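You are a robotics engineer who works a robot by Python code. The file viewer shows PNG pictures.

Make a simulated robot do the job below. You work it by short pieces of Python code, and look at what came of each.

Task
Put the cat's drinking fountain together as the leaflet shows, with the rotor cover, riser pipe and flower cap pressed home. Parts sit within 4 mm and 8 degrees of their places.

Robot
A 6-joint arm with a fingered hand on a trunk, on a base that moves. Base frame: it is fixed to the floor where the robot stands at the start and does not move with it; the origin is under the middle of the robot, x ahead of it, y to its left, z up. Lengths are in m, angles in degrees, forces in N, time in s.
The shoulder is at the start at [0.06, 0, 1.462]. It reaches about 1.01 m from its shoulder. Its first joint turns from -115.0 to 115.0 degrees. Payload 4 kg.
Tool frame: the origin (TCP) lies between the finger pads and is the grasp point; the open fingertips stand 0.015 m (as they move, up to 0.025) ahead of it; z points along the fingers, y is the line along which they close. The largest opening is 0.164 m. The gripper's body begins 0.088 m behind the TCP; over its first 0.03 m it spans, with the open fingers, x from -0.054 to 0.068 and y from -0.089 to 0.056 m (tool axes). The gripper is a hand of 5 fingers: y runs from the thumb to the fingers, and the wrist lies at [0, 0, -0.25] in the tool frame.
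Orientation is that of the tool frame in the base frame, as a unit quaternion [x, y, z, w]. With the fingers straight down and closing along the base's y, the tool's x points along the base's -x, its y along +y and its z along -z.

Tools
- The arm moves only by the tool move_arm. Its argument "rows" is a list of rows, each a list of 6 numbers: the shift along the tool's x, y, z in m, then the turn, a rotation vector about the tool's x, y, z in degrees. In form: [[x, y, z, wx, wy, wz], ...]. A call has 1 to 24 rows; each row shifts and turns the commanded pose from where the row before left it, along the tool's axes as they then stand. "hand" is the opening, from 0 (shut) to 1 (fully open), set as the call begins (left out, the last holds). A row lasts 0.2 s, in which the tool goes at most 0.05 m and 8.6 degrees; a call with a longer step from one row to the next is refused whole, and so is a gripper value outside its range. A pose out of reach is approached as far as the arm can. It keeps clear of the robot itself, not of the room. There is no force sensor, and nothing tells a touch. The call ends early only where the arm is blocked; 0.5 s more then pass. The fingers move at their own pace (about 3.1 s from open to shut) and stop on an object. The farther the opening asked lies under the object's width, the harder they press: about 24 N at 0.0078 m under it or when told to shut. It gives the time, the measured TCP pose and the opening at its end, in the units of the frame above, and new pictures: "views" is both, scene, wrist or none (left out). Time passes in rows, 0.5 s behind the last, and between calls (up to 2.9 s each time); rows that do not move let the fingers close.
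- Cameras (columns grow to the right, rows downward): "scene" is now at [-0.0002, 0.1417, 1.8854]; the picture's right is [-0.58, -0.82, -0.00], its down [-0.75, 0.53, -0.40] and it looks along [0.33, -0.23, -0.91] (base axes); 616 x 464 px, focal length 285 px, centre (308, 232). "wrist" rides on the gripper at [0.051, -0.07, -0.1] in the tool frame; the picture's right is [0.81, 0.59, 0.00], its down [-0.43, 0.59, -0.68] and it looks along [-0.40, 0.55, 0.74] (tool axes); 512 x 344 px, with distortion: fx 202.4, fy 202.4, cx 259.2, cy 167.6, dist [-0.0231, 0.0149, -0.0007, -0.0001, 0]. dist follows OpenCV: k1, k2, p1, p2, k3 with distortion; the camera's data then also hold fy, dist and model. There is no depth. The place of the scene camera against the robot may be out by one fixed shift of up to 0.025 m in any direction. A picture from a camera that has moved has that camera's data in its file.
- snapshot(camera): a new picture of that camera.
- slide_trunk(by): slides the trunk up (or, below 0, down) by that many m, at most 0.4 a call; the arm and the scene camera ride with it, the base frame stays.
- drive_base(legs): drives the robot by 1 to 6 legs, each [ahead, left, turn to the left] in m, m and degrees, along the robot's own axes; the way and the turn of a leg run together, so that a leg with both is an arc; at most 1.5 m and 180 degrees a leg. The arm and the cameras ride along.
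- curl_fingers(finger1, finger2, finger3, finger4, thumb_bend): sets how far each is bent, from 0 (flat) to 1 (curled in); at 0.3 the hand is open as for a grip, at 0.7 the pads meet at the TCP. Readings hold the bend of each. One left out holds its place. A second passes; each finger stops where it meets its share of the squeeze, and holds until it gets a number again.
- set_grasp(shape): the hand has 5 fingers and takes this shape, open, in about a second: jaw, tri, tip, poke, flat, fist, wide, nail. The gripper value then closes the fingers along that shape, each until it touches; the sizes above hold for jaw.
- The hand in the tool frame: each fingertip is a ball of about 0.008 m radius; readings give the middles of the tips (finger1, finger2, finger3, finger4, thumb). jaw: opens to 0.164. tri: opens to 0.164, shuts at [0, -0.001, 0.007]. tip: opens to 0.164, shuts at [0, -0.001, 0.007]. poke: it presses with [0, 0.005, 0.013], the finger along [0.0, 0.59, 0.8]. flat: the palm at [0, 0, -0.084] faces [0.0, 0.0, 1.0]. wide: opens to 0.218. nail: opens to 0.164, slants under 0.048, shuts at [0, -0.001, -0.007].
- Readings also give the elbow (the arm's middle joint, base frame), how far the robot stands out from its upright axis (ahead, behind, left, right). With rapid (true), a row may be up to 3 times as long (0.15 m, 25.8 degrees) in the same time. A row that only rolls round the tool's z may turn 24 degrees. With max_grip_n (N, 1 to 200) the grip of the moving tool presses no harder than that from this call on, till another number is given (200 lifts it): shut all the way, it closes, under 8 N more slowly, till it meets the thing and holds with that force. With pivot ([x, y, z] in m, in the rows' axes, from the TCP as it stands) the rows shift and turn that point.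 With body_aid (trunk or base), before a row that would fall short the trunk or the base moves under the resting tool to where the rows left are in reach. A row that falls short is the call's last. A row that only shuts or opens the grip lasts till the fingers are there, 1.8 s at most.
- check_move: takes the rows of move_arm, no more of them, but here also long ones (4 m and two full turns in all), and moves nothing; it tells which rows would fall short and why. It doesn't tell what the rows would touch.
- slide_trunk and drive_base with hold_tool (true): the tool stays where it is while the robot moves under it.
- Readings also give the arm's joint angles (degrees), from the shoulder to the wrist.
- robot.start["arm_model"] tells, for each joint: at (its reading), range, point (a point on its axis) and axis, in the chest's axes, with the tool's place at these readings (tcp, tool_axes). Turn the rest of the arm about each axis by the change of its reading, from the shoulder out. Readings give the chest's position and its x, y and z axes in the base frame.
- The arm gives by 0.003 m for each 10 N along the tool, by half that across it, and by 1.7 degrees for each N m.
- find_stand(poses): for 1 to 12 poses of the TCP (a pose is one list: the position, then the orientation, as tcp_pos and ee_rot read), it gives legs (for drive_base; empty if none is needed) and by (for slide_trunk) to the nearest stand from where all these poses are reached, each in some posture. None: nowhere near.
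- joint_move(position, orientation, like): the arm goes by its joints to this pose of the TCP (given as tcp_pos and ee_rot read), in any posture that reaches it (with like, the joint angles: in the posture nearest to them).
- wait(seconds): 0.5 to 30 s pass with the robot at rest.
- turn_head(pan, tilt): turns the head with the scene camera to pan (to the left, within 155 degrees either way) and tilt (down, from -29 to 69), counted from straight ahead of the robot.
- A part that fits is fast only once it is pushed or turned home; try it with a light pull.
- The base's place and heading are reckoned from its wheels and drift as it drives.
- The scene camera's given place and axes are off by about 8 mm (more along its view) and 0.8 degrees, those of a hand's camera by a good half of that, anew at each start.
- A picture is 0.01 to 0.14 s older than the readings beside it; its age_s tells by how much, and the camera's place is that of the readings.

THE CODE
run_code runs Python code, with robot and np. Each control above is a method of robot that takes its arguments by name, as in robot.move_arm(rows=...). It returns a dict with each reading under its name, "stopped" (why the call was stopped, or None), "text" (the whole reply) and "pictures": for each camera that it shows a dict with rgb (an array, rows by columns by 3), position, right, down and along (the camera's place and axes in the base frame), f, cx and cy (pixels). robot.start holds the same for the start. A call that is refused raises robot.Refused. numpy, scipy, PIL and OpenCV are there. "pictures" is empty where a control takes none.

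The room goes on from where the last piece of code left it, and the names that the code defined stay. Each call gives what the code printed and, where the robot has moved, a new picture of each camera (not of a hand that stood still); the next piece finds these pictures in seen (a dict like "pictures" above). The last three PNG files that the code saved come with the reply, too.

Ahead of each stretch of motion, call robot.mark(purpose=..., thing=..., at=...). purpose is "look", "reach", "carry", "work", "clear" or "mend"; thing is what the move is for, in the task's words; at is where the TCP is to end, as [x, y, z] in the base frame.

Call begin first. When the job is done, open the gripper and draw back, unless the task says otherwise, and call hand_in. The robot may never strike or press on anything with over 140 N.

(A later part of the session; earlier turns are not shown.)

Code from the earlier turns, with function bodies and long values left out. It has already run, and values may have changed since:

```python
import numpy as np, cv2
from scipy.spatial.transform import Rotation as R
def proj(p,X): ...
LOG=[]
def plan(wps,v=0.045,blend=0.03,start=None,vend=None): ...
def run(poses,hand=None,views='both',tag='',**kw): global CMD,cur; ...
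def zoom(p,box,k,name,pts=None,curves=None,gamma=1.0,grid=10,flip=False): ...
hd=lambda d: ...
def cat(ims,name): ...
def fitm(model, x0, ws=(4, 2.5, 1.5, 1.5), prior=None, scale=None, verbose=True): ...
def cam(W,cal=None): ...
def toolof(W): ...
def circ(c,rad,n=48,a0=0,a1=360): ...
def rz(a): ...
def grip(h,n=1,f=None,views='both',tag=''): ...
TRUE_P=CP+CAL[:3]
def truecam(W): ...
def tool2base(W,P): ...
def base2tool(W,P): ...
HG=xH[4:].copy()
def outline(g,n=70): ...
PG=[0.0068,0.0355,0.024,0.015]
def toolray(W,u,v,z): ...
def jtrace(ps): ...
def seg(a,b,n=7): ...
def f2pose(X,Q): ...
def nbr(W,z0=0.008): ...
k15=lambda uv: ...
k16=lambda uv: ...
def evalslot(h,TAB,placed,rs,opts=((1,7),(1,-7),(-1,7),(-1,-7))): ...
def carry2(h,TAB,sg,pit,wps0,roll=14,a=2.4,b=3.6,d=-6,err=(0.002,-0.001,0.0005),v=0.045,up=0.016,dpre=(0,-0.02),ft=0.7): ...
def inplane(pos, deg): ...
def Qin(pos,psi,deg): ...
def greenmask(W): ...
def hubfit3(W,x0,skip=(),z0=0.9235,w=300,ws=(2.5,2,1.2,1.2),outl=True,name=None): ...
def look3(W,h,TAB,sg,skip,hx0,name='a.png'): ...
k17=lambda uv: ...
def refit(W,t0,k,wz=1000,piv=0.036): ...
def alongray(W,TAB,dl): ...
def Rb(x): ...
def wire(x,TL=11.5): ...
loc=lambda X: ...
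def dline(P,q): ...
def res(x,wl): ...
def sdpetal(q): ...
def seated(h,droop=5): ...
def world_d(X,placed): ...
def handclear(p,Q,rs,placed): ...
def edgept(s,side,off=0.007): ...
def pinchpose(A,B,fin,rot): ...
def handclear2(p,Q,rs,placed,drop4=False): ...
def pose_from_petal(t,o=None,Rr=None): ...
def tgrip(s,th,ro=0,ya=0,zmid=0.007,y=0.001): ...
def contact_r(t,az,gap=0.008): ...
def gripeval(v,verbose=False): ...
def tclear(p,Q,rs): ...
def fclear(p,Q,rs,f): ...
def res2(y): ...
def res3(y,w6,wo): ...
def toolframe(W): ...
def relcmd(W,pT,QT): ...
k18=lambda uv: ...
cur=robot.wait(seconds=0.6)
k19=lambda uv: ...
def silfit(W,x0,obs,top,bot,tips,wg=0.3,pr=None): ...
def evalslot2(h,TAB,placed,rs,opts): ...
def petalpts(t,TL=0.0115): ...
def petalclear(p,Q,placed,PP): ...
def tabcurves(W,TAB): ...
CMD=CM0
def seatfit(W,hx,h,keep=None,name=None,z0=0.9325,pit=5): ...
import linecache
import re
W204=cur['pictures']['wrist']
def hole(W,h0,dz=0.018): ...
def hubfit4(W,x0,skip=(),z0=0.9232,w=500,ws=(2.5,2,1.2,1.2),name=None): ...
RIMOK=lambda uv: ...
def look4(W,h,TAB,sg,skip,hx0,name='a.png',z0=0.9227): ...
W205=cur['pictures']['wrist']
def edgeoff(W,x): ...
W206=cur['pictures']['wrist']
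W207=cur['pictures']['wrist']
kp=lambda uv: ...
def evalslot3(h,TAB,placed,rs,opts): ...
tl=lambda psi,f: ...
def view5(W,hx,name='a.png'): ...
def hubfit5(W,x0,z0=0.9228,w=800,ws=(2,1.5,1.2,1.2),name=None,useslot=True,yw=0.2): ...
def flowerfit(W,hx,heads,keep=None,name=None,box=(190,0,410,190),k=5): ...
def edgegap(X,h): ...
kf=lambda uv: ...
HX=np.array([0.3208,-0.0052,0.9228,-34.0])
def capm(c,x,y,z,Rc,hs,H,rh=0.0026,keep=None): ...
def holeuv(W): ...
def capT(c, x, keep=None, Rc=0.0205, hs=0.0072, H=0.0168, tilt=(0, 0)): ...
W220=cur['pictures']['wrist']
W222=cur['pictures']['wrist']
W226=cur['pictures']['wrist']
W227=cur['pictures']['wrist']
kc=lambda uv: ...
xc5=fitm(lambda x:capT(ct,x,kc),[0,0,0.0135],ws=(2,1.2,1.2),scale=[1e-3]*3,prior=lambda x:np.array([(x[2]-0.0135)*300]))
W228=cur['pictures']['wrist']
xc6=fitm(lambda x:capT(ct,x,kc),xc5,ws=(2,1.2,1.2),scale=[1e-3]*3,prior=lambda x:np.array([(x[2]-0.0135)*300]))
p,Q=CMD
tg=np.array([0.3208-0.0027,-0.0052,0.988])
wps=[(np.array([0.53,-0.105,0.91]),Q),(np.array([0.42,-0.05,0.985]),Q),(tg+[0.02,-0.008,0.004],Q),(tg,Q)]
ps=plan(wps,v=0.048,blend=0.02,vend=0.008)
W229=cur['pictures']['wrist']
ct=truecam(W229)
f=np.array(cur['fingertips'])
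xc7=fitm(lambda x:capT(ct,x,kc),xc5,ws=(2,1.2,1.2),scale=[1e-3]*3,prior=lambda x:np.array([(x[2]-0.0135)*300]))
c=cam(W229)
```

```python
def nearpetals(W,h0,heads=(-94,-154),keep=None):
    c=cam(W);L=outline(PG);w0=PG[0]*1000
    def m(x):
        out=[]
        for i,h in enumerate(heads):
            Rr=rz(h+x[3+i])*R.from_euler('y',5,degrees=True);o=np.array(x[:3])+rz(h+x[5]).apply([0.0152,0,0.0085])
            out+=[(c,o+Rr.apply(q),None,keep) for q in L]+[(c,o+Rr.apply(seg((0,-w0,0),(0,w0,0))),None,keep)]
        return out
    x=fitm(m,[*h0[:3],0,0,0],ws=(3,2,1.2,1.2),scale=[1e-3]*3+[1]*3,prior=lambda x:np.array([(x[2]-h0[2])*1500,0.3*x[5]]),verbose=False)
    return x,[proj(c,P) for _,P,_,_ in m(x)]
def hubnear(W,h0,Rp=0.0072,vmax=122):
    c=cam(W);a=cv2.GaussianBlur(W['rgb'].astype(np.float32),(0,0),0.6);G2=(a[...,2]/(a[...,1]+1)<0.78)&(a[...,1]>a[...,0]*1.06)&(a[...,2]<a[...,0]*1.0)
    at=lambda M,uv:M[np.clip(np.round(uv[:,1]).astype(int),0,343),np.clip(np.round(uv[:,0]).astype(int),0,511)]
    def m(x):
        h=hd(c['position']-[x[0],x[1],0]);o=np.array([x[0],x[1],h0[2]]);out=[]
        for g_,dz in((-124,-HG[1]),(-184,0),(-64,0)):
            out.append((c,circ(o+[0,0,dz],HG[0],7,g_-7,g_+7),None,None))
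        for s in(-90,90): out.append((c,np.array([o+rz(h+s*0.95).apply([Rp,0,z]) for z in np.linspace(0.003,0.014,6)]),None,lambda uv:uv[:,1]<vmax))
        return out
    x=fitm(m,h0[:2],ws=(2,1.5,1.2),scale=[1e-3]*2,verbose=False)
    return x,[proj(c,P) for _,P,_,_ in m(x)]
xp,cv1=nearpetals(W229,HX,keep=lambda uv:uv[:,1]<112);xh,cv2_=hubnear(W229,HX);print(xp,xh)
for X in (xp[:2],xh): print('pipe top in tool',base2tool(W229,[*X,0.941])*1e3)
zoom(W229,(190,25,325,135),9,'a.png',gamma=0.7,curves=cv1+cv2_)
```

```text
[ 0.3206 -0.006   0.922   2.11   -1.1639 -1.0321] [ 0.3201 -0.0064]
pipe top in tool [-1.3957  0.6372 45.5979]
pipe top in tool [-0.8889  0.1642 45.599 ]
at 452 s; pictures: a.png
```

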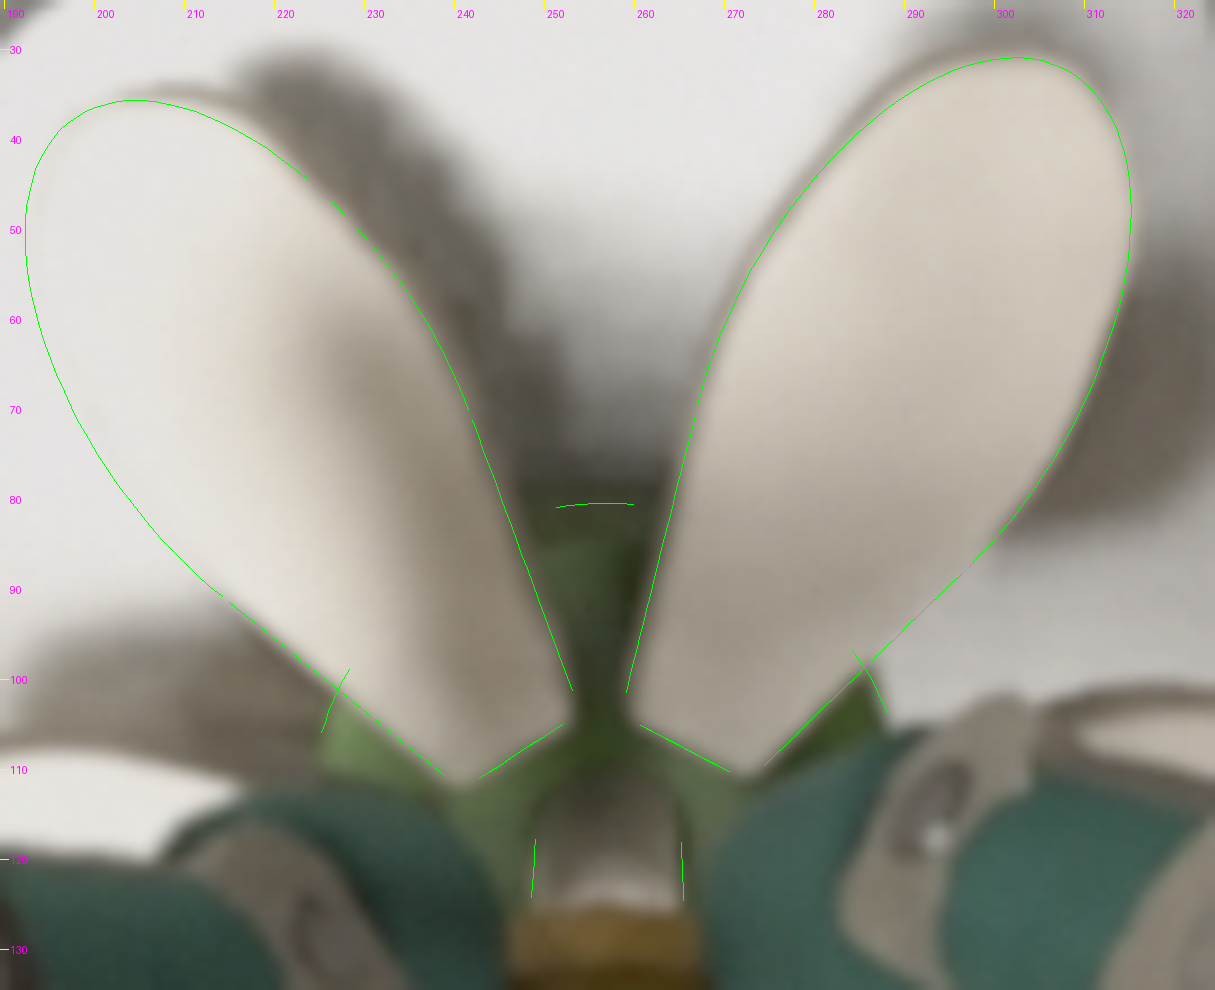

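```python
p,Q=CMD;d=np.array([0.0015,0.0010,0.956-0.9884])
ps=[(p+d*[f1,f1,f2],Q) for f1,f2 in((0.6,0.3),(1,0.62),(1,0.85),(1,0.96),(1,1))]
run(ps,views='wrist',tag='cap above pipe');W230=cur['pictures']['wrist'];ct=truecam(W230)
f=np.array(cur['fingertips']);print(np.round(np.linalg.norm(f[:,:2],axis=1)*1e3,1),np.round(f[:,2]*1e3,1))
print(fitm(lambda x:capT(ct,x,kc),xc5,ws=(2,1.2,1.2),scale=[1e-3]*3,prior=lambda x:np.array([(x[2]-0.0128)*3000]))*1e3)
xp2,cv1=nearpetals(W230,HX,keep=lambda uv:(uv[:,1]<112)|((uv[:,0]>248)&(uv[:,0]<266)&(uv[:,1]<122)));print(xp2)
print('pipe top in tool',base2tool(W230,[*xp2[:2],xp2[2]+0.0182])*1e3,'before',base2tool(W229,[*xp[:2],xp[2]+0.0182])*1e3)
zoom(W230,(175,20,340,150),8,'a.png',gamma=0.7,curves=cv1)
```

```text
t 452.9 tcp [ 0.3213 -0.0042  0.9557] err mm [1.7 0.  0.1] rot err [0. 0. 0.] w 0.0406 j [-18.1, 55.0, 0.0, 135.7, -0.4, -10.8, -71.7] chest z 1.4399 stopped None
[25.9 26.6 25.7 26.  25.9] [5.9 4.4 6.1 4.7 5.9]
fit [ 0.0004 -0.0006  0.0121] n 43 med res px 0.17
[ 0.4404 -0.5736 12.0987]
[ 0.3199 -0.0057  0.9213  2.0523 -2.3512  0.0066]
pipe top in tool [ 0.9932 -2.0104 15.5314] before [-1.3971  0.6376 46.4161]
at 453 s; pictures: scene, wrist, a.png
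```

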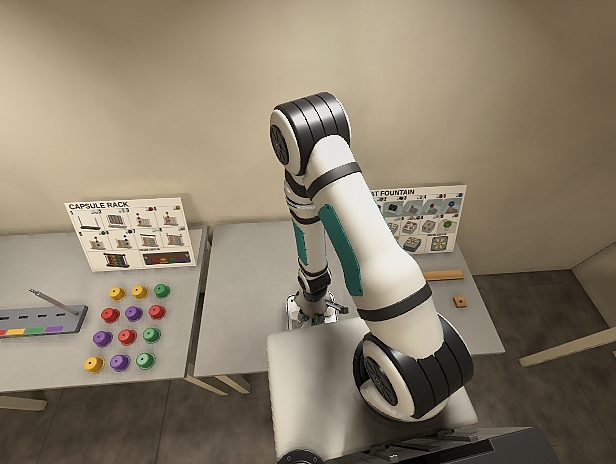

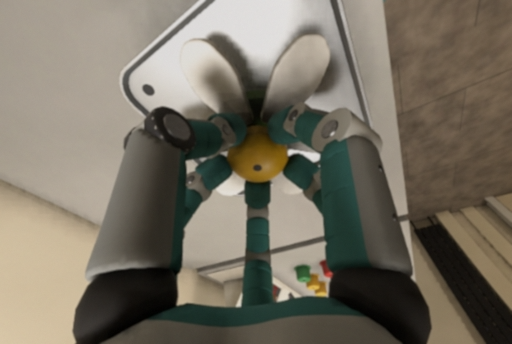

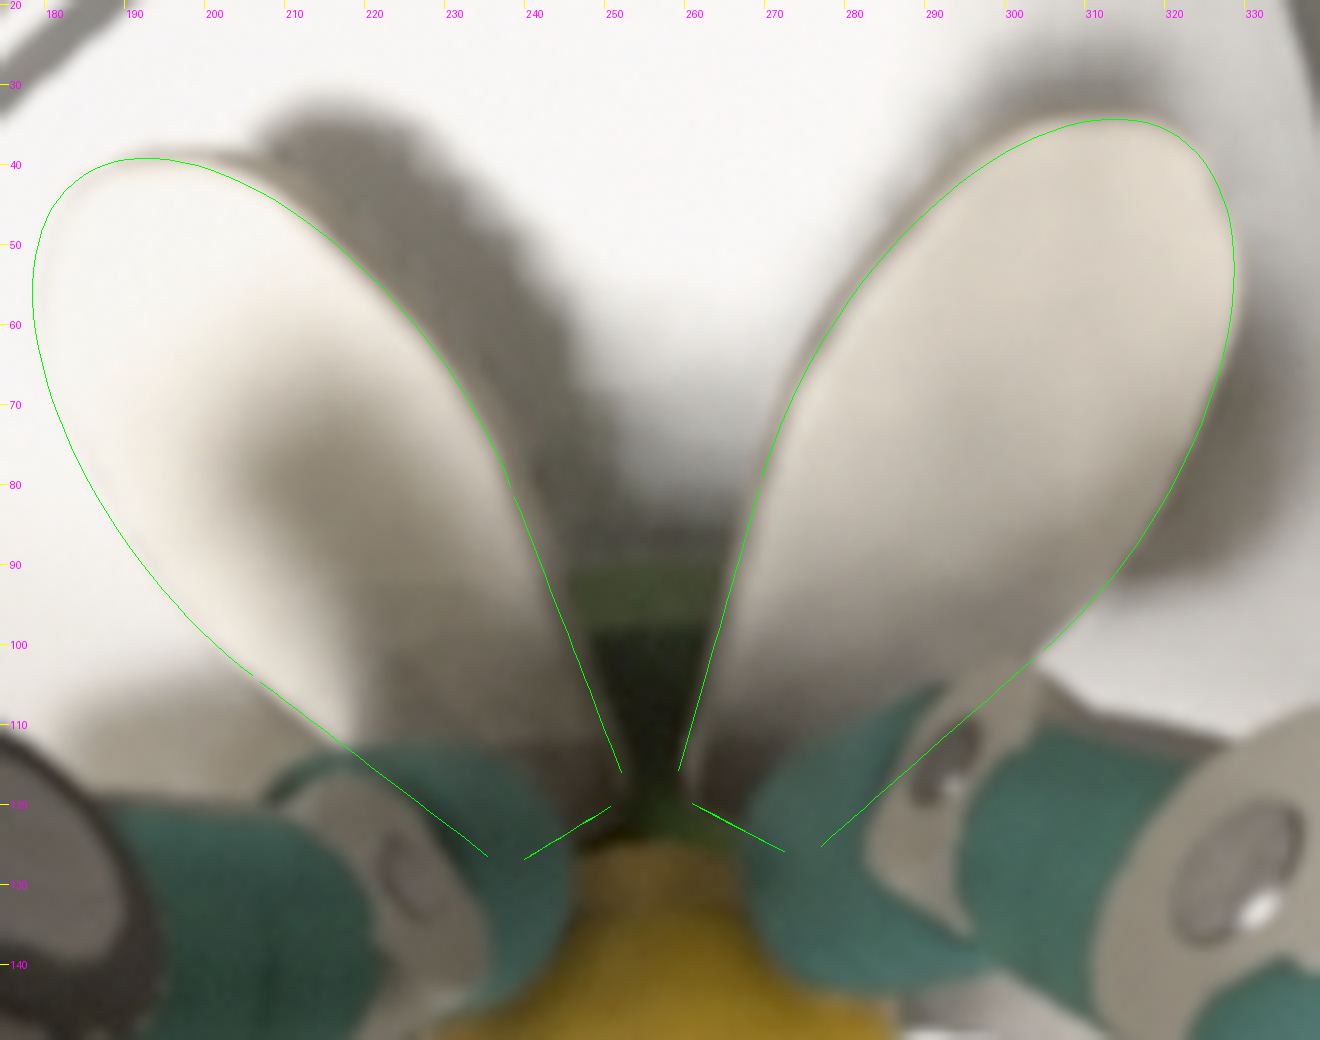

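```python
for W,u0,vr,zt in((W229,255,(74,90),0.9884-0.9228),(W230,255,(85,104),0.9557-0.9228)):
    col=W['rgb'][vr[0]:vr[1],u0-2:u0+3].astype(float).mean(1);print([(v,int(c_[1]),int(c_[1]-c_[2])) for v,c_ in zip(range(*vr),col)])
ct=truecam(W230);dv=-TRUE_P[:2]/np.linalg.norm(TRUE_P[:2])
for v,zt in((84.3,0.0656),(97.7,0.0329)):
    for dz in(-0.001,0,0.001):
        X=toolray(W230,256.3,v,zt+dz);print(v,dz,'rim distance along view',round(float(X[:2]@dv)*1000,2))
print('across-view offsets',[round(float(np.cross(dv,q)),2) for q in([0.99,-2.01],[0.44,-0.57],[-1.4,0.64],[-0.89,0.16])],'along',[round(float(dv@q),2) for q in([0.99,-2.01],[0.44,-0.57],[-1.4,0.64],[-0.89,0.16])])
# how well does the rim radius agree where the pipe's mouth was seen?
for W in (W204,W205,W206,W207):
    h_=hubfit4(W,[0.321,-0.005,0.9228,-34],skip=[-214,-94,-34,26,-154]);c=cam(W);h=86+(h_[3]+34)
    print(np.round(fitm(lambda x:[(c,circ(h_[:3],x[0],20,h-22,h+22),None,None),(c,circ(h_[:3]-[0,0,x[1]],x[0],20,h-22,h+22),None,None)],[0.0295,0.009],ws=(2.5,1.5,1.2),verbose=False)*1000,2))
```

```text
[(74, 57, 6), (75, 48, 6), (76, 43, 6), (77, 41, 6), (78, 34, 8), (79, 33, 10), (80, 34, 12), (81, 35, 14), (82, 36, 15), (83, 35, 15), (84, 37, 16), (85, 42, 18), (86, 43, 18), (87, 43, 19), (88, 42, 19), (89, 41, 18)]
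[(85, 49, 7), (86, 44, 7), (87, 44, 7), (88, 45, 8), (89, 46, 10), (90, 45, 13), (91, 43, 16), (92, 42, 17), (93, 41, 17), (94, 41, 17), (95, 39, 17), (96, 39, 16), (97, 35, 14), (98, 27, 11), (99, 21, 9), (100, 18, 7), (101, 17, 6), (102, 15, 6), (103, 14, 6)]
84.3 -0.001 rim distance along view -28.04
84.3 0 rim distance along view -27.67
84.3 0.001 rim distance along view -27.3
97.7 -0.001 rim distance along view -31.2
97.7 0 rim distance along view -30.76
97.7 0.001 rim distance along view -30.32
across-view offsets [0.43, -0.0, 0.72, 0.61] along [-2.2, -0.72, 1.36, 0.67]
fit [  0.321   -0.0053   0.9227 -33.2489] n 64 med res px 0.16
[29.34 13.25]
fit [  0.3215  -0.0052   0.9215 -33.3382] n 61 med res px 0.1
[29.39 13.11]
fit [  0.3212  -0.0055   0.9236 -35.0431] n 60 med res px 0.08
[29.43 12.57]
fit [  0.3207  -0.0037   0.9243 -35.5601] n 57 med res px 0.14
[29.55 12.76]
at 453 s; pictures: none, as the robot has not moved
```

```python
def rimedge(W,v0,u0=255):
    col=W['rgb'][v0-5:v0+6,u0-2:u0+3].astype(float).mean(1)[:,1];g_=np.abs(np.gradient(col));k=g_[1:-1].argmax()+1;w=g_[k-1:k+2];return v0-5+k+(w[2]-w[0])/w.sum()*1.5
p,Q=CMD
ps=[(p+[-0.0002,-0.0011,-0.0007],Q),(p+[-0.0002,-0.0011,-0.002],Q),(p+[-0.0002,-0.0011,-0.0035],Q),(p+[-0.0002,-0.0011,-0.005],Q)]
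run(ps,views='wrist',tag='cap on pipe');W231=cur['pictures']['wrist'];ct=truecam(W231)
f=np.array(cur['fingertips']);print(np.round(np.linalg.norm(f[:,:2],axis=1)*1e3,1),np.round(f[:,2]*1e3,1))
print(fitm(lambda x:capT(ct,x,kc),xc5,ws=(2,1.2,1.2),scale=[1e-3]*3,prior=lambda x:np.array([(x[2]-0.0128)*3000]))*1e3)
kn=lambda uv:(uv[:,1]<112)|((uv[:,0]>248)&(uv[:,0]<266)&(uv[:,1]<122))
xp3,cv1=nearpetals(W231,[0.32,-0.0057,0.9215,-34],keep=kn);print(xp3)
print('pipe top in tool',base2tool(W231,[*xp3[:2],xp3[2]+0.0182])*1e3)
cat([zoom(W,(215,80,300,190),8,None,gamma=0.6,curves=[proj(ct,P) for _,P,_,_ in capT(ct,xc5)]) for W in (W230,W231)],'a.png')
```

```text
t 454.0 tcp [ 0.3219 -0.0062  0.95  ] err mm [ 2.5 -0.9 -0.6] rot err [0. 0. 0.] w 0.0406 j [-17.9, 56.0, 0.0, 135.2, -0.4, -11.3, -71.9] chest z 1.4399 stopped None
[25.9 26.6 25.7 26.  25.9] [5.9 4.4 6.1 4.9 5.9]
fit [-0.      0.0001  0.0127] n 48 med res px 0.27
[-0.037   0.1048 12.6809]
[ 0.3217 -0.0055  0.9199  2.6295 -3.3958 -0.498 ]
pipe top in tool [ 0.976  -0.6388 12.3595]
at 454 s; pictures: scene, wrist, a.png
```

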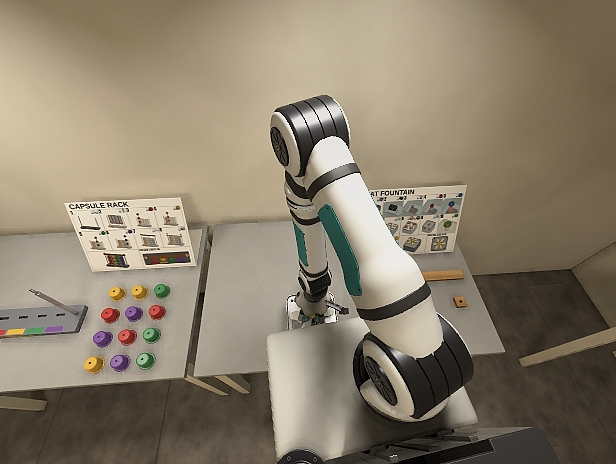

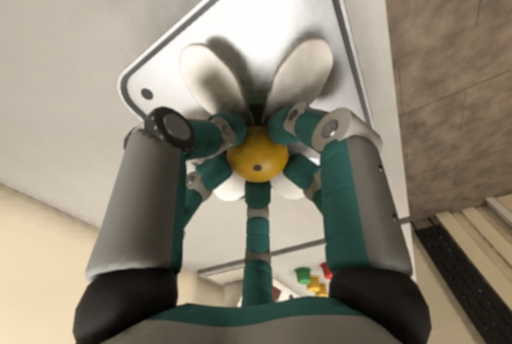

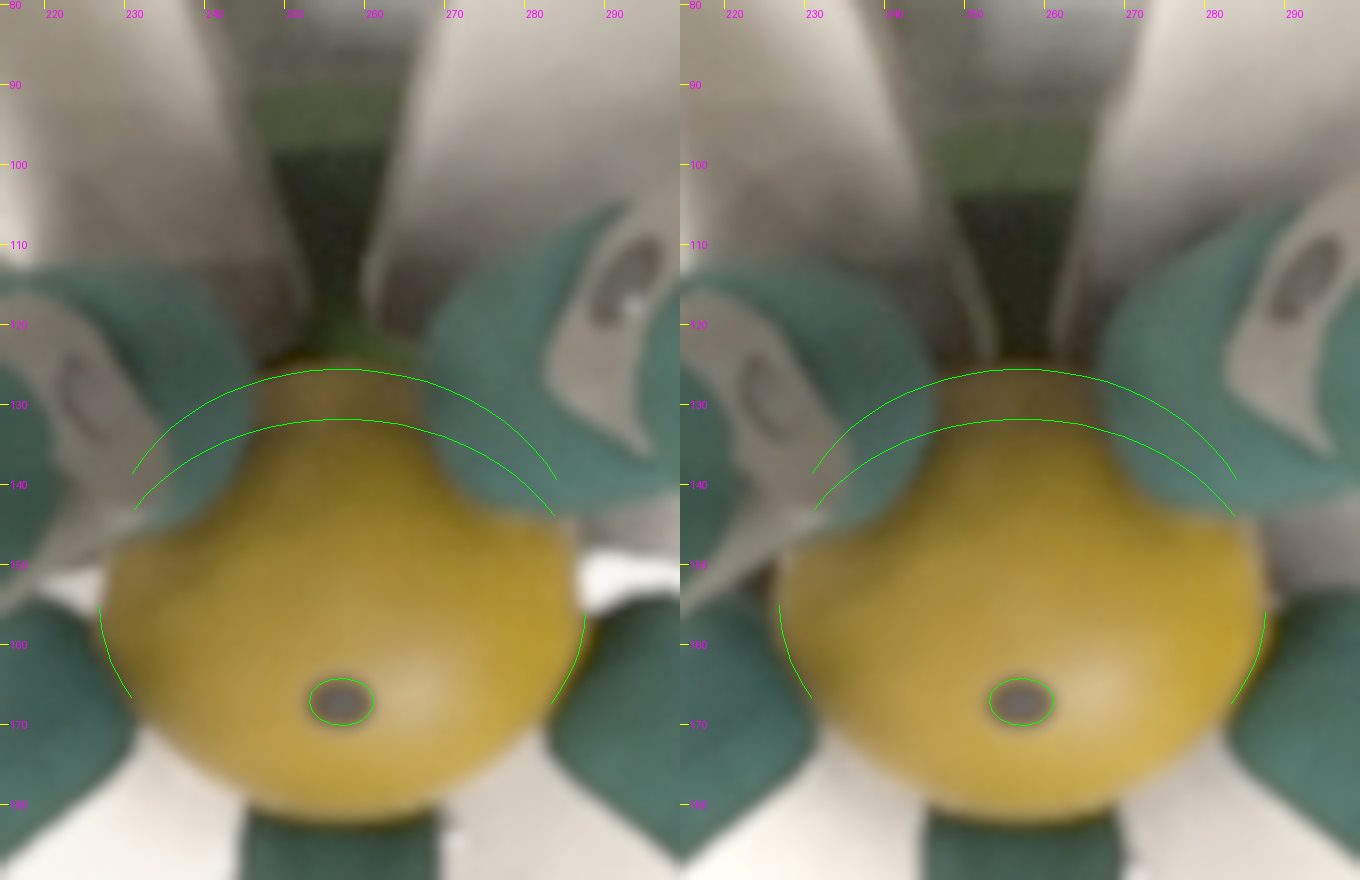

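```python
p,Q=CMD;P1=p.copy()
robot.mark(purpose='work',thing='flower cap',at=[float(v) for v in p-[0,0,0.007]])
ps=[(p-[0.0002,0,d_],Q) for d_ in(0.002,0.004,0.0058,0.007)]
run(ps,views='wrist',tag='cap push',max_grip_n=16);W232=cur['pictures']['wrist'];ct=truecam(W232)
f=np.array(cur['fingertips']);print(np.round(np.linalg.norm(f[:,:2],axis=1)*1e3,1),np.round(f[:,2]*1e3,1))
print(fitm(lambda x:capT(ct,x,kc),xc5,ws=(2,1.2,1.2),scale=[1e-3]*3,prior=lambda x:np.array([(x[2]-0.0128)*300]))*1e3)
print('rim edge',rimedge(W230,98),rimedge(W231,103),rimedge(W232,108))
cat([zoom(W,(175,25,340,205),5,None,gamma=0.7,curves=[proj(ct,P) for _,P,_,_ in capT(ct,xc5)]) for W in (W231,W232)],'a.png')
```

```text
t 455.0 tcp [ 0.3212 -0.0054  0.9455] err mm [ 2.  -0.1  1.9] rot err [0. 0. 0.] w 0.0403 j [-17.9, 56.9, 0.0, 134.8, -0.2, -11.8, -72.1] chest z 1.44 stopped None
[25.3 25.8 26.3 26.6 25.3] [5.1 4.8 5.4 4.4 4.7]
fit [ 0.0004 -0.001   0.0108] n 46 med res px 0.18
[ 0.4405 -0.9551 10.8218]
rim edge 97.90677966101696 103.12244897959184 106.26555023923444
at 455 s; pictures: scene, wrist, a.png
```

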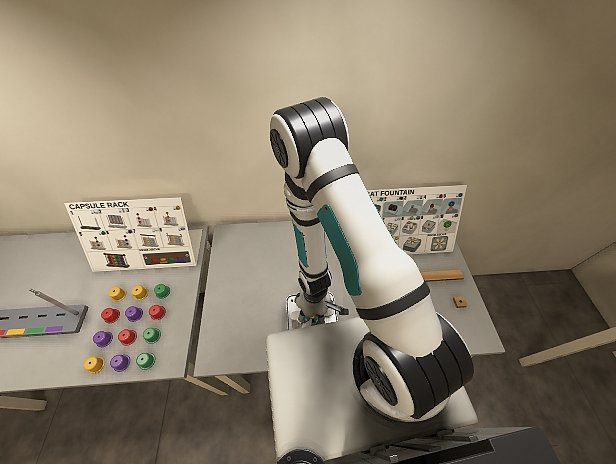

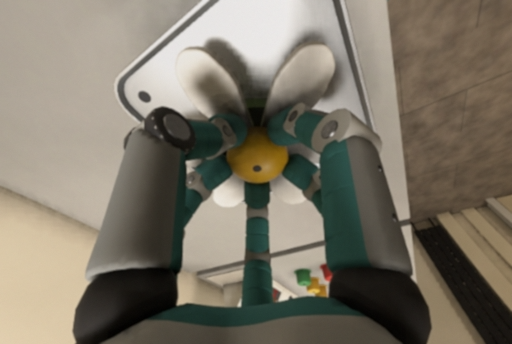

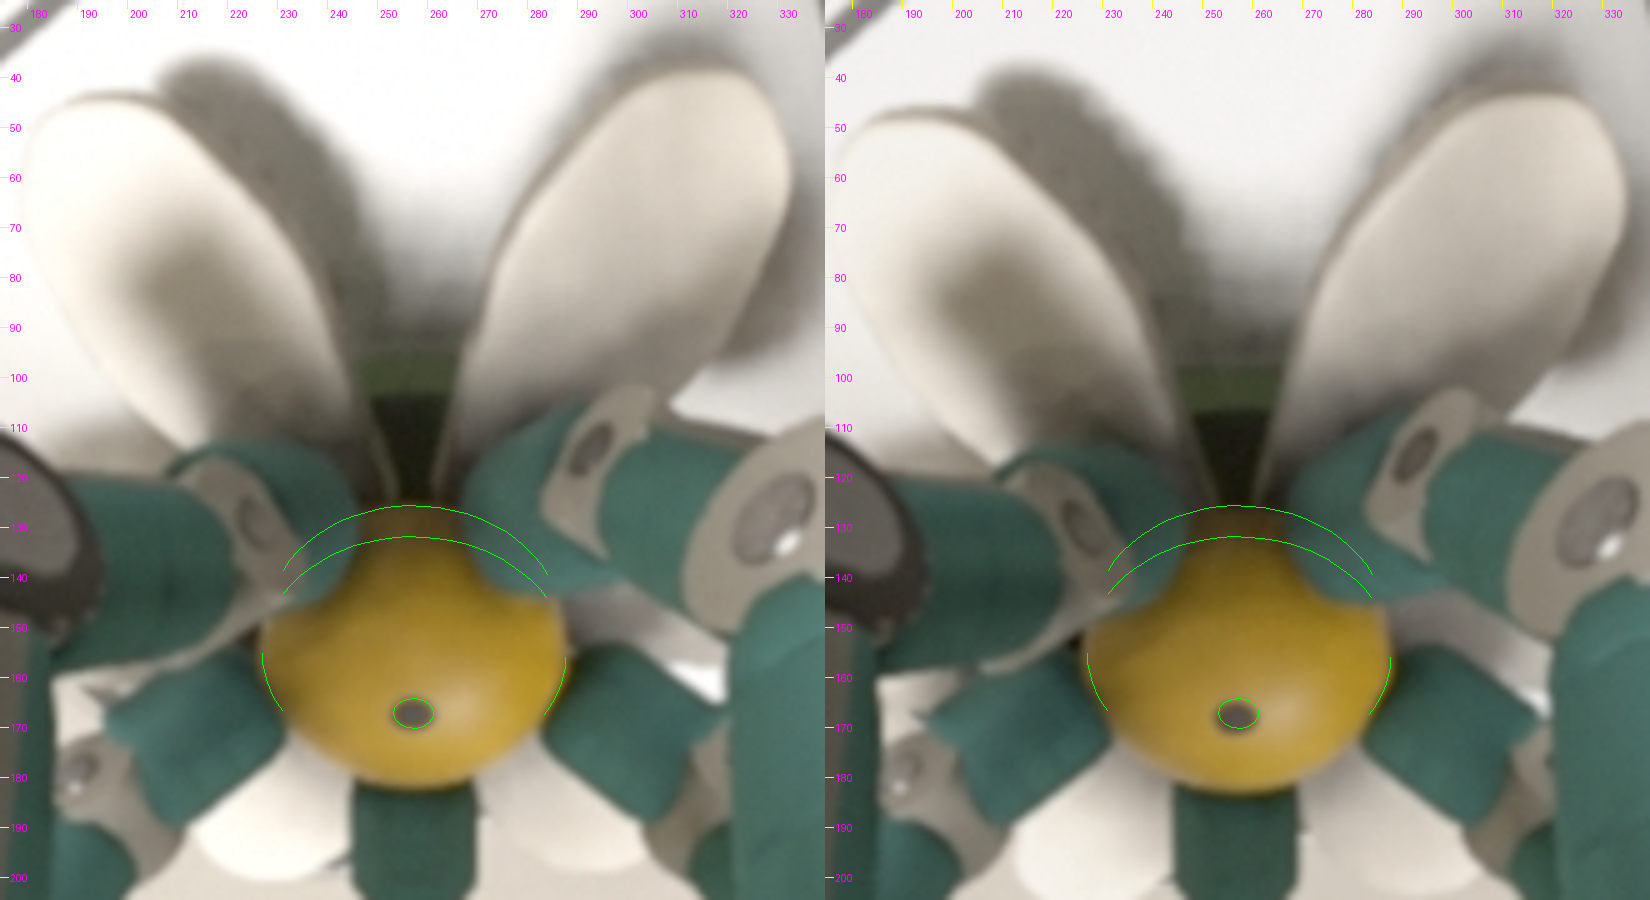

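```python
p,Q=CMD
ps=[(p-[0,0,d_],Q) for d_ in(0.0025,0.005,0.007,0.008)]
run(ps,views='wrist',tag='cap press');W233=cur['pictures']['wrist'];ct=truecam(W233)
f=np.array(cur['fingertips']);print(np.round(np.linalg.norm(f[:,:2],axis=1)*1e3,1),np.round(f[:,2]*1e3,1))
print(fitm(lambda x:capT(ct,x,kc),xc5,ws=(2,1.2,1.2),scale=[1e-3]*3,prior=lambda x:np.array([(x[2]-0.012)*300]))*1e3)
print('rim edge',rimedge(W233,108))
cat([zoom(W,(175,25,340,215),5,None,gamma=0.7,curves=[proj(ct,P) for _,P,_,_ in capT(ct,xc5)]) for W in (W232,W233)],'a.png')
```

```text
t 456.3 tcp [ 0.3211 -0.0068  0.9447] err mm [ 1.9 -1.5  9.1] rot err [-0.2  0.   0. ] w 0.042 j [-18.1, 57.2, 0.0, 134.4, 0.8, -11.5, -72.8] chest z 1.4405 stopped None
[25.3 24.9 25.7 26.5 25.3] [5.1 4.6 4.6 5.7 4.7]
fit [ 0.0005 -0.0011  0.0099] n 46 med res px 0.21
[ 0.4795 -1.142   9.8793]
rim edge 107.15
at 456 s; pictures: scene, wrist, a.png
```

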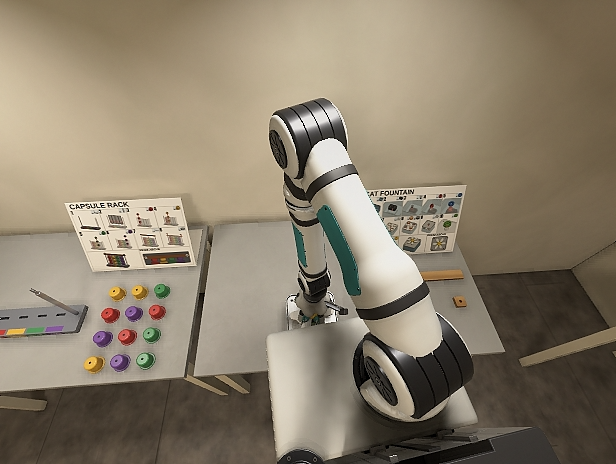

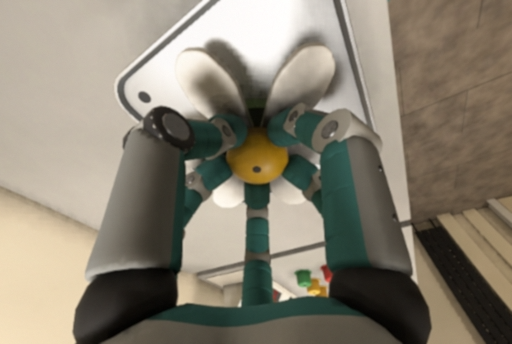

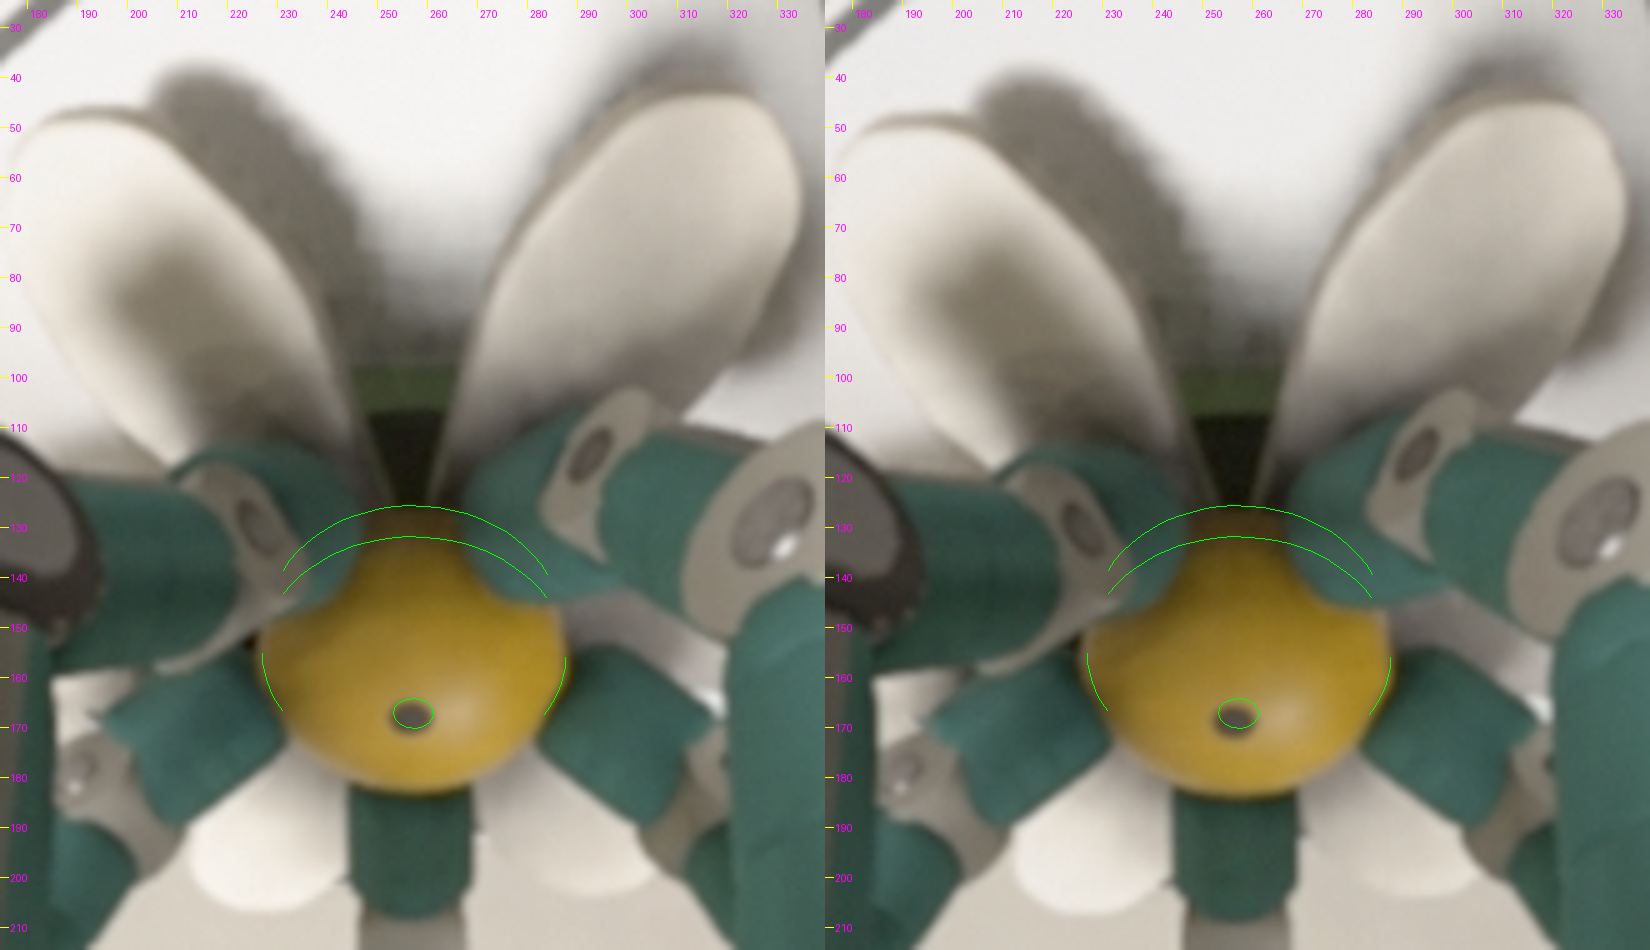

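```python
from scipy.optimize import brentq
def hubz(W,v,cen): return brentq(lambda z:(toolray(W,256.3,v,z)[:2]-cen)@dv+0.0294,0.005,0.08)
for W,v,hv in((W231,103.12,167.2),(W232,106.27,167.7),(W233,107.15,168.5)):
    a=W['rgb'][160:176,249:265,0].astype(float)-W['rgb'][160:176,249:265,2];w=np.clip(0.6*np.median(a)-a,0,None);V,U=np.mgrid[160:176,249:265];hu,hv=(w*U).sum()/w.sum(),(w*V).sum()/w.sum()
    out=[]
    for al in(-0.0005,0,0.0005):
        cen=al*dv;zh=hubz(W,v,cen);zc=brentq(lambda z:(toolray(W,hu,hv,z)[:2]-cen)@dv,-0.03,0.03);out.append((round(zh*1e3,1),round(zc*1e3,1),round((zh-zc)*1e3,1)))
    print('hole',round(hu,2),round(hv,2),'hub top z, cap top z, difference',out)
# the cap's own height, on the table
for W,zt in((W220,0.8203),(W222,0.8167),(W226,0.8185),(W227,0.8147)):
    c_=truecam(W);x=fitm(lambda x:capT(c_,x,(lambda uv:(uv[:,0]>243)&~((uv[:,0]>276)&(uv[:,1]<138))) if W is not W227 else kc,Rc=x[3],H=x[4],hs=x[5]),[0,0,zt-0.8025,0.0208,0.017,0.0072],ws=(3,2,1.2,1.2),scale=[1e-3]*6,prior=lambda x:np.array([(x[2]-zt+0.8025)*3000]),verbose=False);print(np.round(x*1e3,1))
def droops(W,hz,keep,heads=(-94,-154)):
    c=truecam(W);L=outline(PG);Rb=toolof(W)[1].inv();cv=[]
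    for h in heads:
        def m(x):
            Rr=Rb*rz(h+x[0])*R.from_euler('y',x[1],degrees=True);piv=np.array([0,0,hz])+(Rb*rz(h)).apply([0.0295,x[2]/1000,0.008+x[3]/1000]);o=piv-Rr.apply([0.0143,0,0])
            return [(c,o+Rr.apply(q),None,keep) for q in L]
        x=fitm(m,[0,3,0,0],ws=(4,2.5,1.5,1.2),scale=[1]*4,prior=lambda x:np.array([x[3]*1.5]),verbose=False);print(h,'dyaw, droop, t, dz',np.round(x,1));cv+=[proj(c,P) for _,P,_,_ in m(x)]
    return cv
cvs=[droops(W,hubz(W,v,0*dv),lambda uv:uv[:,1]<100) for W,v in((W231,103.12),(W233,107.15))]
cat([zoom(W,(170,25,345,135),5,None,gamma=1.3,curves=cv) for W,cv in zip((W231,W233),cvs)],'a.png')
```

```text
hole 257.24 167.39 hub top z, cap top z, difference [(26.4, -4.6, 31.0), (27.5, -4.0, 31.5), (28.5, -3.5, 32.0)]
hole 256.78 168.14 hub top z, cap top z, difference [(21.8, -5.3, 27.1), (22.8, -4.8, 27.6), (23.9, -4.2, 28.1)]
hole 256.44 168.87 hub top z, cap top z, difference [(20.6, -6.0, 26.6), (21.6, -5.5, 27.1), (22.6, -4.9, 27.5)]
[ 0.9 -1.4 17.8 20.1 21.4 12.2]
[-2.5  2.8 14.2 22.4 10.5  0. ]
[ 0.2  1.2 16.  21.1 17.   7.4]
[ 1.  -1.1 12.2 20.  17.9  9. ]
-94 dyaw, droop, t, dz [-1.3  2.4  0.7 -1.3]
-154 dyaw, droop, t, dz [ 0.4  2.1 -2.2 -4.1]
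-94 dyaw, droop, t, dz [ 2.6  5.7 -0.1 -0.1]
-154 dyaw, droop, t, dz [-6.3 10.6  0.3  0.1]
at 456 s; pictures: a.png
```

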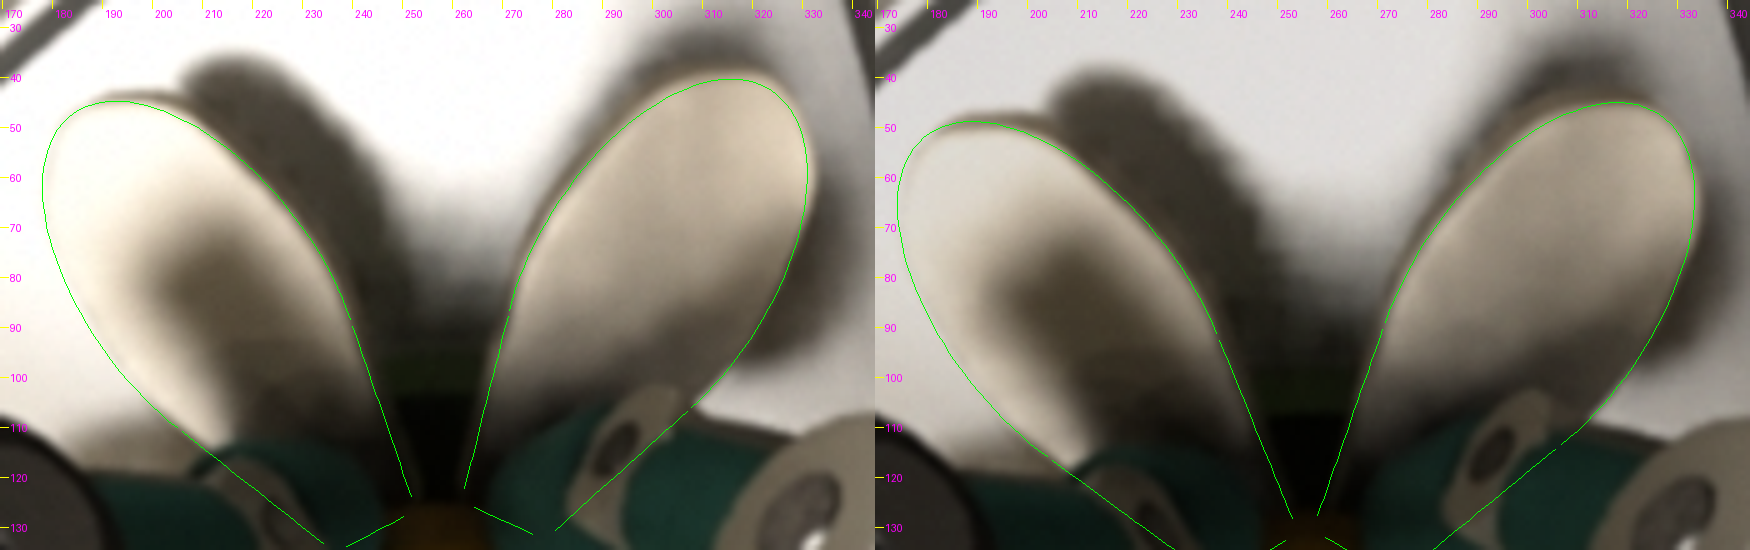

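```python
p,Q=CMD
z0=0.9447
robot.mark(purpose='clear',thing='flower cap',at=[float(p[0]),float(p[1]),0.969])
run([(np.r_[p[:2],z],Q) for z in(z0-0.004,z0-0.0005,z0+0.0005,z0+0.002,z0+0.009,z0+0.018,0.969)],hand=0.26,views='wrist',tag='off cap');W234=cur['pictures']['wrist'];ct=truecam(W234)
f=np.array(cur['fingertips']);print(np.round(np.linalg.norm(f[:,:2],axis=1)*1e3,1),np.round(f[:,2]*1e3,1))
kc2=lambda uv:((uv[:,0]>243)&(uv[:,0]<272))|(uv[:,1]>143)
x=fitm(lambda x:capT(ct,x,kc2,Rc=0.0208,H=0.017),[0,0,0.036],ws=(3,2,1.2,1.2),scale=[1e-3]*3,prior=lambda x:np.array([(x[2]-0.036)*300]));print(x*1e3,tool2base(W234,x))
zoom(W234,(175,20,340,200),6,'a.png',gamma=0.8,curves=[proj(ct,P) for _,P,_,_ in capT(ct,x,Rc=0.0208,H=0.017)])
```

```text
t 458.3 tcp [ 0.3213 -0.0062  0.9682] err mm [ 2.1 -0.9 -0.8] rot err [0. 0. 0.] w 0.0445 j [-17.9, 52.5, 0.0, 137.4, -0.4, -9.9, -71.8] chest z 1.4388 stopped None
[26.3 26.4 26.4 27.  26.2] [4.5 5.3 5.4 5.5 4.1]
fit [0.001  0.0007 0.034 ] n 33 med res px 0.33
[ 1.0133  0.6623 33.9568] [ 0.3188 -0.0046  0.9336]
at 458 s; pictures: scene, wrist, a.png
```

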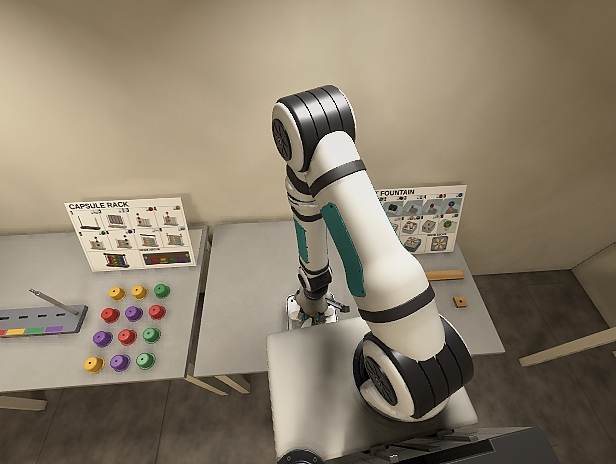

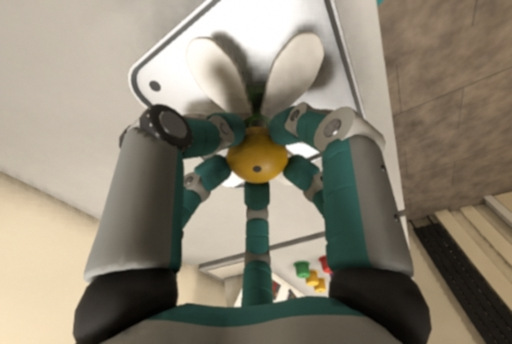

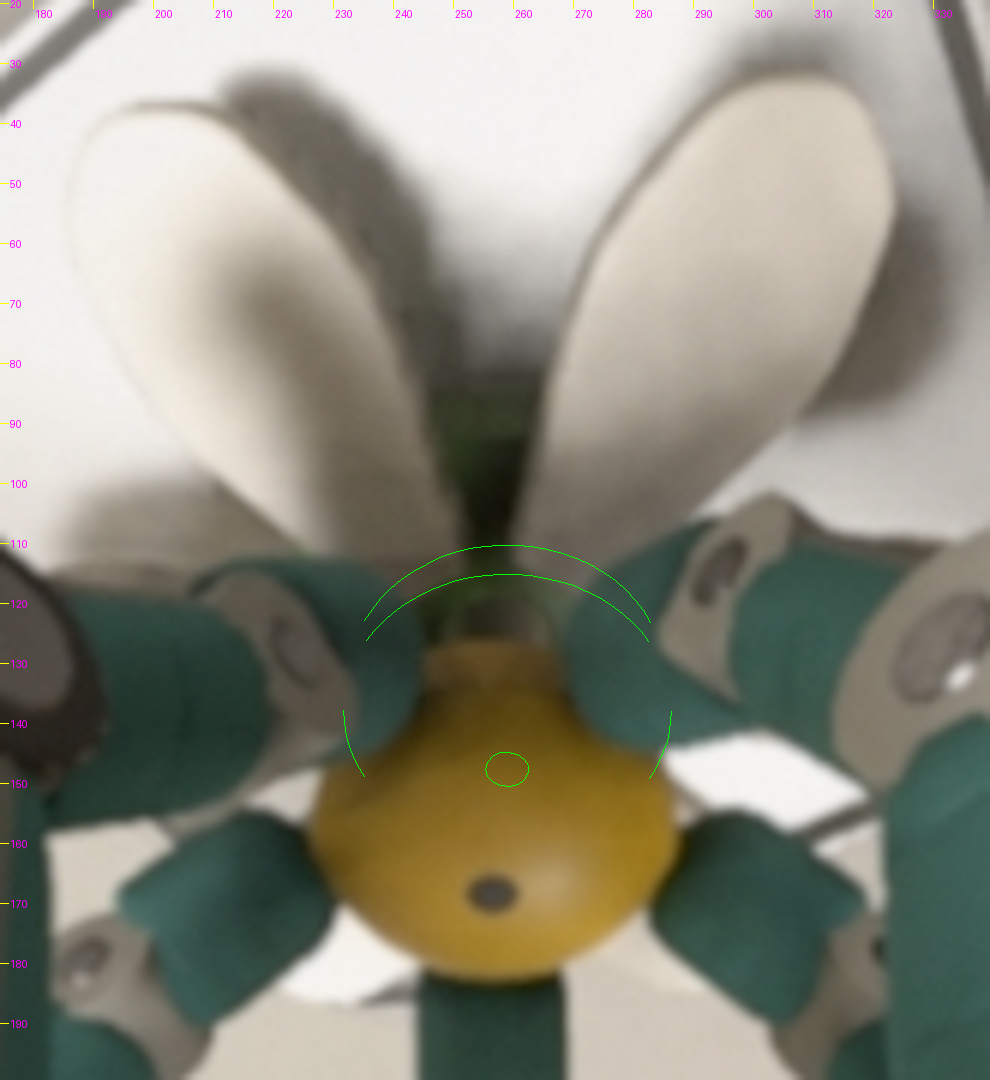

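```python
print('hub top z',rimedge(W234,92),hubz(W234,rimedge(W234,92),0*dv)*1e3,'expected',(0.9682-0.9228)*1e3)
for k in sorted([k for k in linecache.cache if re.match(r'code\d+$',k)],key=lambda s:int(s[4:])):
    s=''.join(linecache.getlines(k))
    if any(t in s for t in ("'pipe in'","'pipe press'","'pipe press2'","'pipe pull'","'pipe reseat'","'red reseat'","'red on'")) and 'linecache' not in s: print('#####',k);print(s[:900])
D={t:c for t,c in LOG}
for t in ('red on','red press','red pull','red reseat','pipe in','pipe press','pipe press2','pipe pull','pipe reseat'): print(t,D[t]['tcp_pos'],D[t]['time'])
cat([zoom(D[t]['pictures']['wrist'],(190,60,330,200),4,None,gamma=0.6) for t in('red press','red pull')],'a.png')
cat([zoom(D[t]['pictures']['wrist'],(200,20,320,200),3,None,gamma=0.6) for t in('pipe in','pipe press','pipe press2','pipe pull')],'b.png')
cat([zoom(W,(230,100,285,140),14,None,gamma=0.55) for W in (W229,W234)],'c.png')
```

```text
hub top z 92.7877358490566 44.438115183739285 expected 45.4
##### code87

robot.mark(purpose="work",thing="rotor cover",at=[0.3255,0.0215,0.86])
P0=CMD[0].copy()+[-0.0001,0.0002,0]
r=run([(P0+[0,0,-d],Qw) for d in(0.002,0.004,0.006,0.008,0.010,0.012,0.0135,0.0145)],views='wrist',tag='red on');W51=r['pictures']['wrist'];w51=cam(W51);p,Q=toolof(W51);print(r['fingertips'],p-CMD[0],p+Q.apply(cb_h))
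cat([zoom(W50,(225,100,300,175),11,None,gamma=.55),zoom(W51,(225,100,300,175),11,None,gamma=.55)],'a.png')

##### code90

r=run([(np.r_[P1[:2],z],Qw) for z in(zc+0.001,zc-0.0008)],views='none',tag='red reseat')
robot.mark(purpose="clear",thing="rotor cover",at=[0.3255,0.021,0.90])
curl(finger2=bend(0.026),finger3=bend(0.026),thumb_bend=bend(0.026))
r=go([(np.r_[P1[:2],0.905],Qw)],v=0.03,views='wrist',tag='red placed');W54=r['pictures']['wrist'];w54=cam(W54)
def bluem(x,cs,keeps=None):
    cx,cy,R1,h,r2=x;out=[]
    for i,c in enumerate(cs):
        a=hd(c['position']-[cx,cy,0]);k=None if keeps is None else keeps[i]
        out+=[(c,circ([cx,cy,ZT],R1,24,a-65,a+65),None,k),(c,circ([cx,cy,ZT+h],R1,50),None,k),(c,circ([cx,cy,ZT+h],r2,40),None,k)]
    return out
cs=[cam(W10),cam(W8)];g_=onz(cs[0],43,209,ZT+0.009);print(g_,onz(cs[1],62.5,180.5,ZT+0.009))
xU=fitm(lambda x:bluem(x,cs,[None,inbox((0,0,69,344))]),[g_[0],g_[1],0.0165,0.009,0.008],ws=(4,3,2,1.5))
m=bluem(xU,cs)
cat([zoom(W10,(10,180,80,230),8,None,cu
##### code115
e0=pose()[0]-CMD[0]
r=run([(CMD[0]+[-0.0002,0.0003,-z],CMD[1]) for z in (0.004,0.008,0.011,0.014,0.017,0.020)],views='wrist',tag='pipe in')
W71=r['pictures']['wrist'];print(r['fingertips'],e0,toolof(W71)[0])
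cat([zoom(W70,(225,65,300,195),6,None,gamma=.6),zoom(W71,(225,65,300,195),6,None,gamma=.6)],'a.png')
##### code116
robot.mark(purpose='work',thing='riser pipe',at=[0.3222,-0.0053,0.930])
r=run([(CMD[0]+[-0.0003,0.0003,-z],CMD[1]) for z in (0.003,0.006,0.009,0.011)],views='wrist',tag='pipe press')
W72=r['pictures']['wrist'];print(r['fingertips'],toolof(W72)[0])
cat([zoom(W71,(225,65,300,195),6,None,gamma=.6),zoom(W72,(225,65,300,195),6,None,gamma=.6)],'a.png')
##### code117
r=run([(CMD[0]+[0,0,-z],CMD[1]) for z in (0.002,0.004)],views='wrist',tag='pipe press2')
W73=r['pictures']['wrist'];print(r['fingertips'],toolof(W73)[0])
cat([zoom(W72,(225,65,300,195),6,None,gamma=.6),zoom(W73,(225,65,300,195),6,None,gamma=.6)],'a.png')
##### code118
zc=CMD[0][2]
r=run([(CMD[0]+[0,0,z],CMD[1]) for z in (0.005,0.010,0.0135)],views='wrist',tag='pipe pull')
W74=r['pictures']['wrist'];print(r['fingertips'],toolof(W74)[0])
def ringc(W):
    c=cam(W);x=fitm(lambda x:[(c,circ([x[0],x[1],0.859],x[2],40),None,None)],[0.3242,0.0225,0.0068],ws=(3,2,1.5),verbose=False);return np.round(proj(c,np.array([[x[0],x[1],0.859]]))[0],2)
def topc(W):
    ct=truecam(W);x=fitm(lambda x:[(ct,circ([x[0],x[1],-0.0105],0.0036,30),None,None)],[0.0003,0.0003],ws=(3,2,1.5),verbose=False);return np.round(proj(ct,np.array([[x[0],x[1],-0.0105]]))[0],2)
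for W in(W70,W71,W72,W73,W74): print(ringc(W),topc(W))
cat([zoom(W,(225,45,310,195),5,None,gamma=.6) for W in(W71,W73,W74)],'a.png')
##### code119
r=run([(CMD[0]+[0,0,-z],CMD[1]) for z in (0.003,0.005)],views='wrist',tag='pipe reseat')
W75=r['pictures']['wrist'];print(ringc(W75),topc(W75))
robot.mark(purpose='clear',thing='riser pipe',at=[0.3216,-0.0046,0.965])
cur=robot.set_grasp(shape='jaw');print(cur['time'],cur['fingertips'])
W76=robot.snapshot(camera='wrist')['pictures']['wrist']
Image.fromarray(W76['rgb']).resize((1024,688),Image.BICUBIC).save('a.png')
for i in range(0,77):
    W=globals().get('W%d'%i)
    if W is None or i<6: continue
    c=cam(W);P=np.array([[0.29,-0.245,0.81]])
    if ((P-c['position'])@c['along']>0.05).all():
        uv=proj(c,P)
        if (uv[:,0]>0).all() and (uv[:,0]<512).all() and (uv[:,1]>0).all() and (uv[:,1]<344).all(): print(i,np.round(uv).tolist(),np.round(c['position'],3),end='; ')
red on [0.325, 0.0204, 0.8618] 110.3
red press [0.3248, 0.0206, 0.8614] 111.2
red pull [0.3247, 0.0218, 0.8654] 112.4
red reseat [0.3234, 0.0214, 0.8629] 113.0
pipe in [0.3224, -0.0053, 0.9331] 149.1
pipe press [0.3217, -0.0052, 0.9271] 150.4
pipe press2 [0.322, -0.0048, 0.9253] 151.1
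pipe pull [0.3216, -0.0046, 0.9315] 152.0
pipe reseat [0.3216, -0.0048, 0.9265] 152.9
at 458 s; pictures: a.png, b.png, c.png
```

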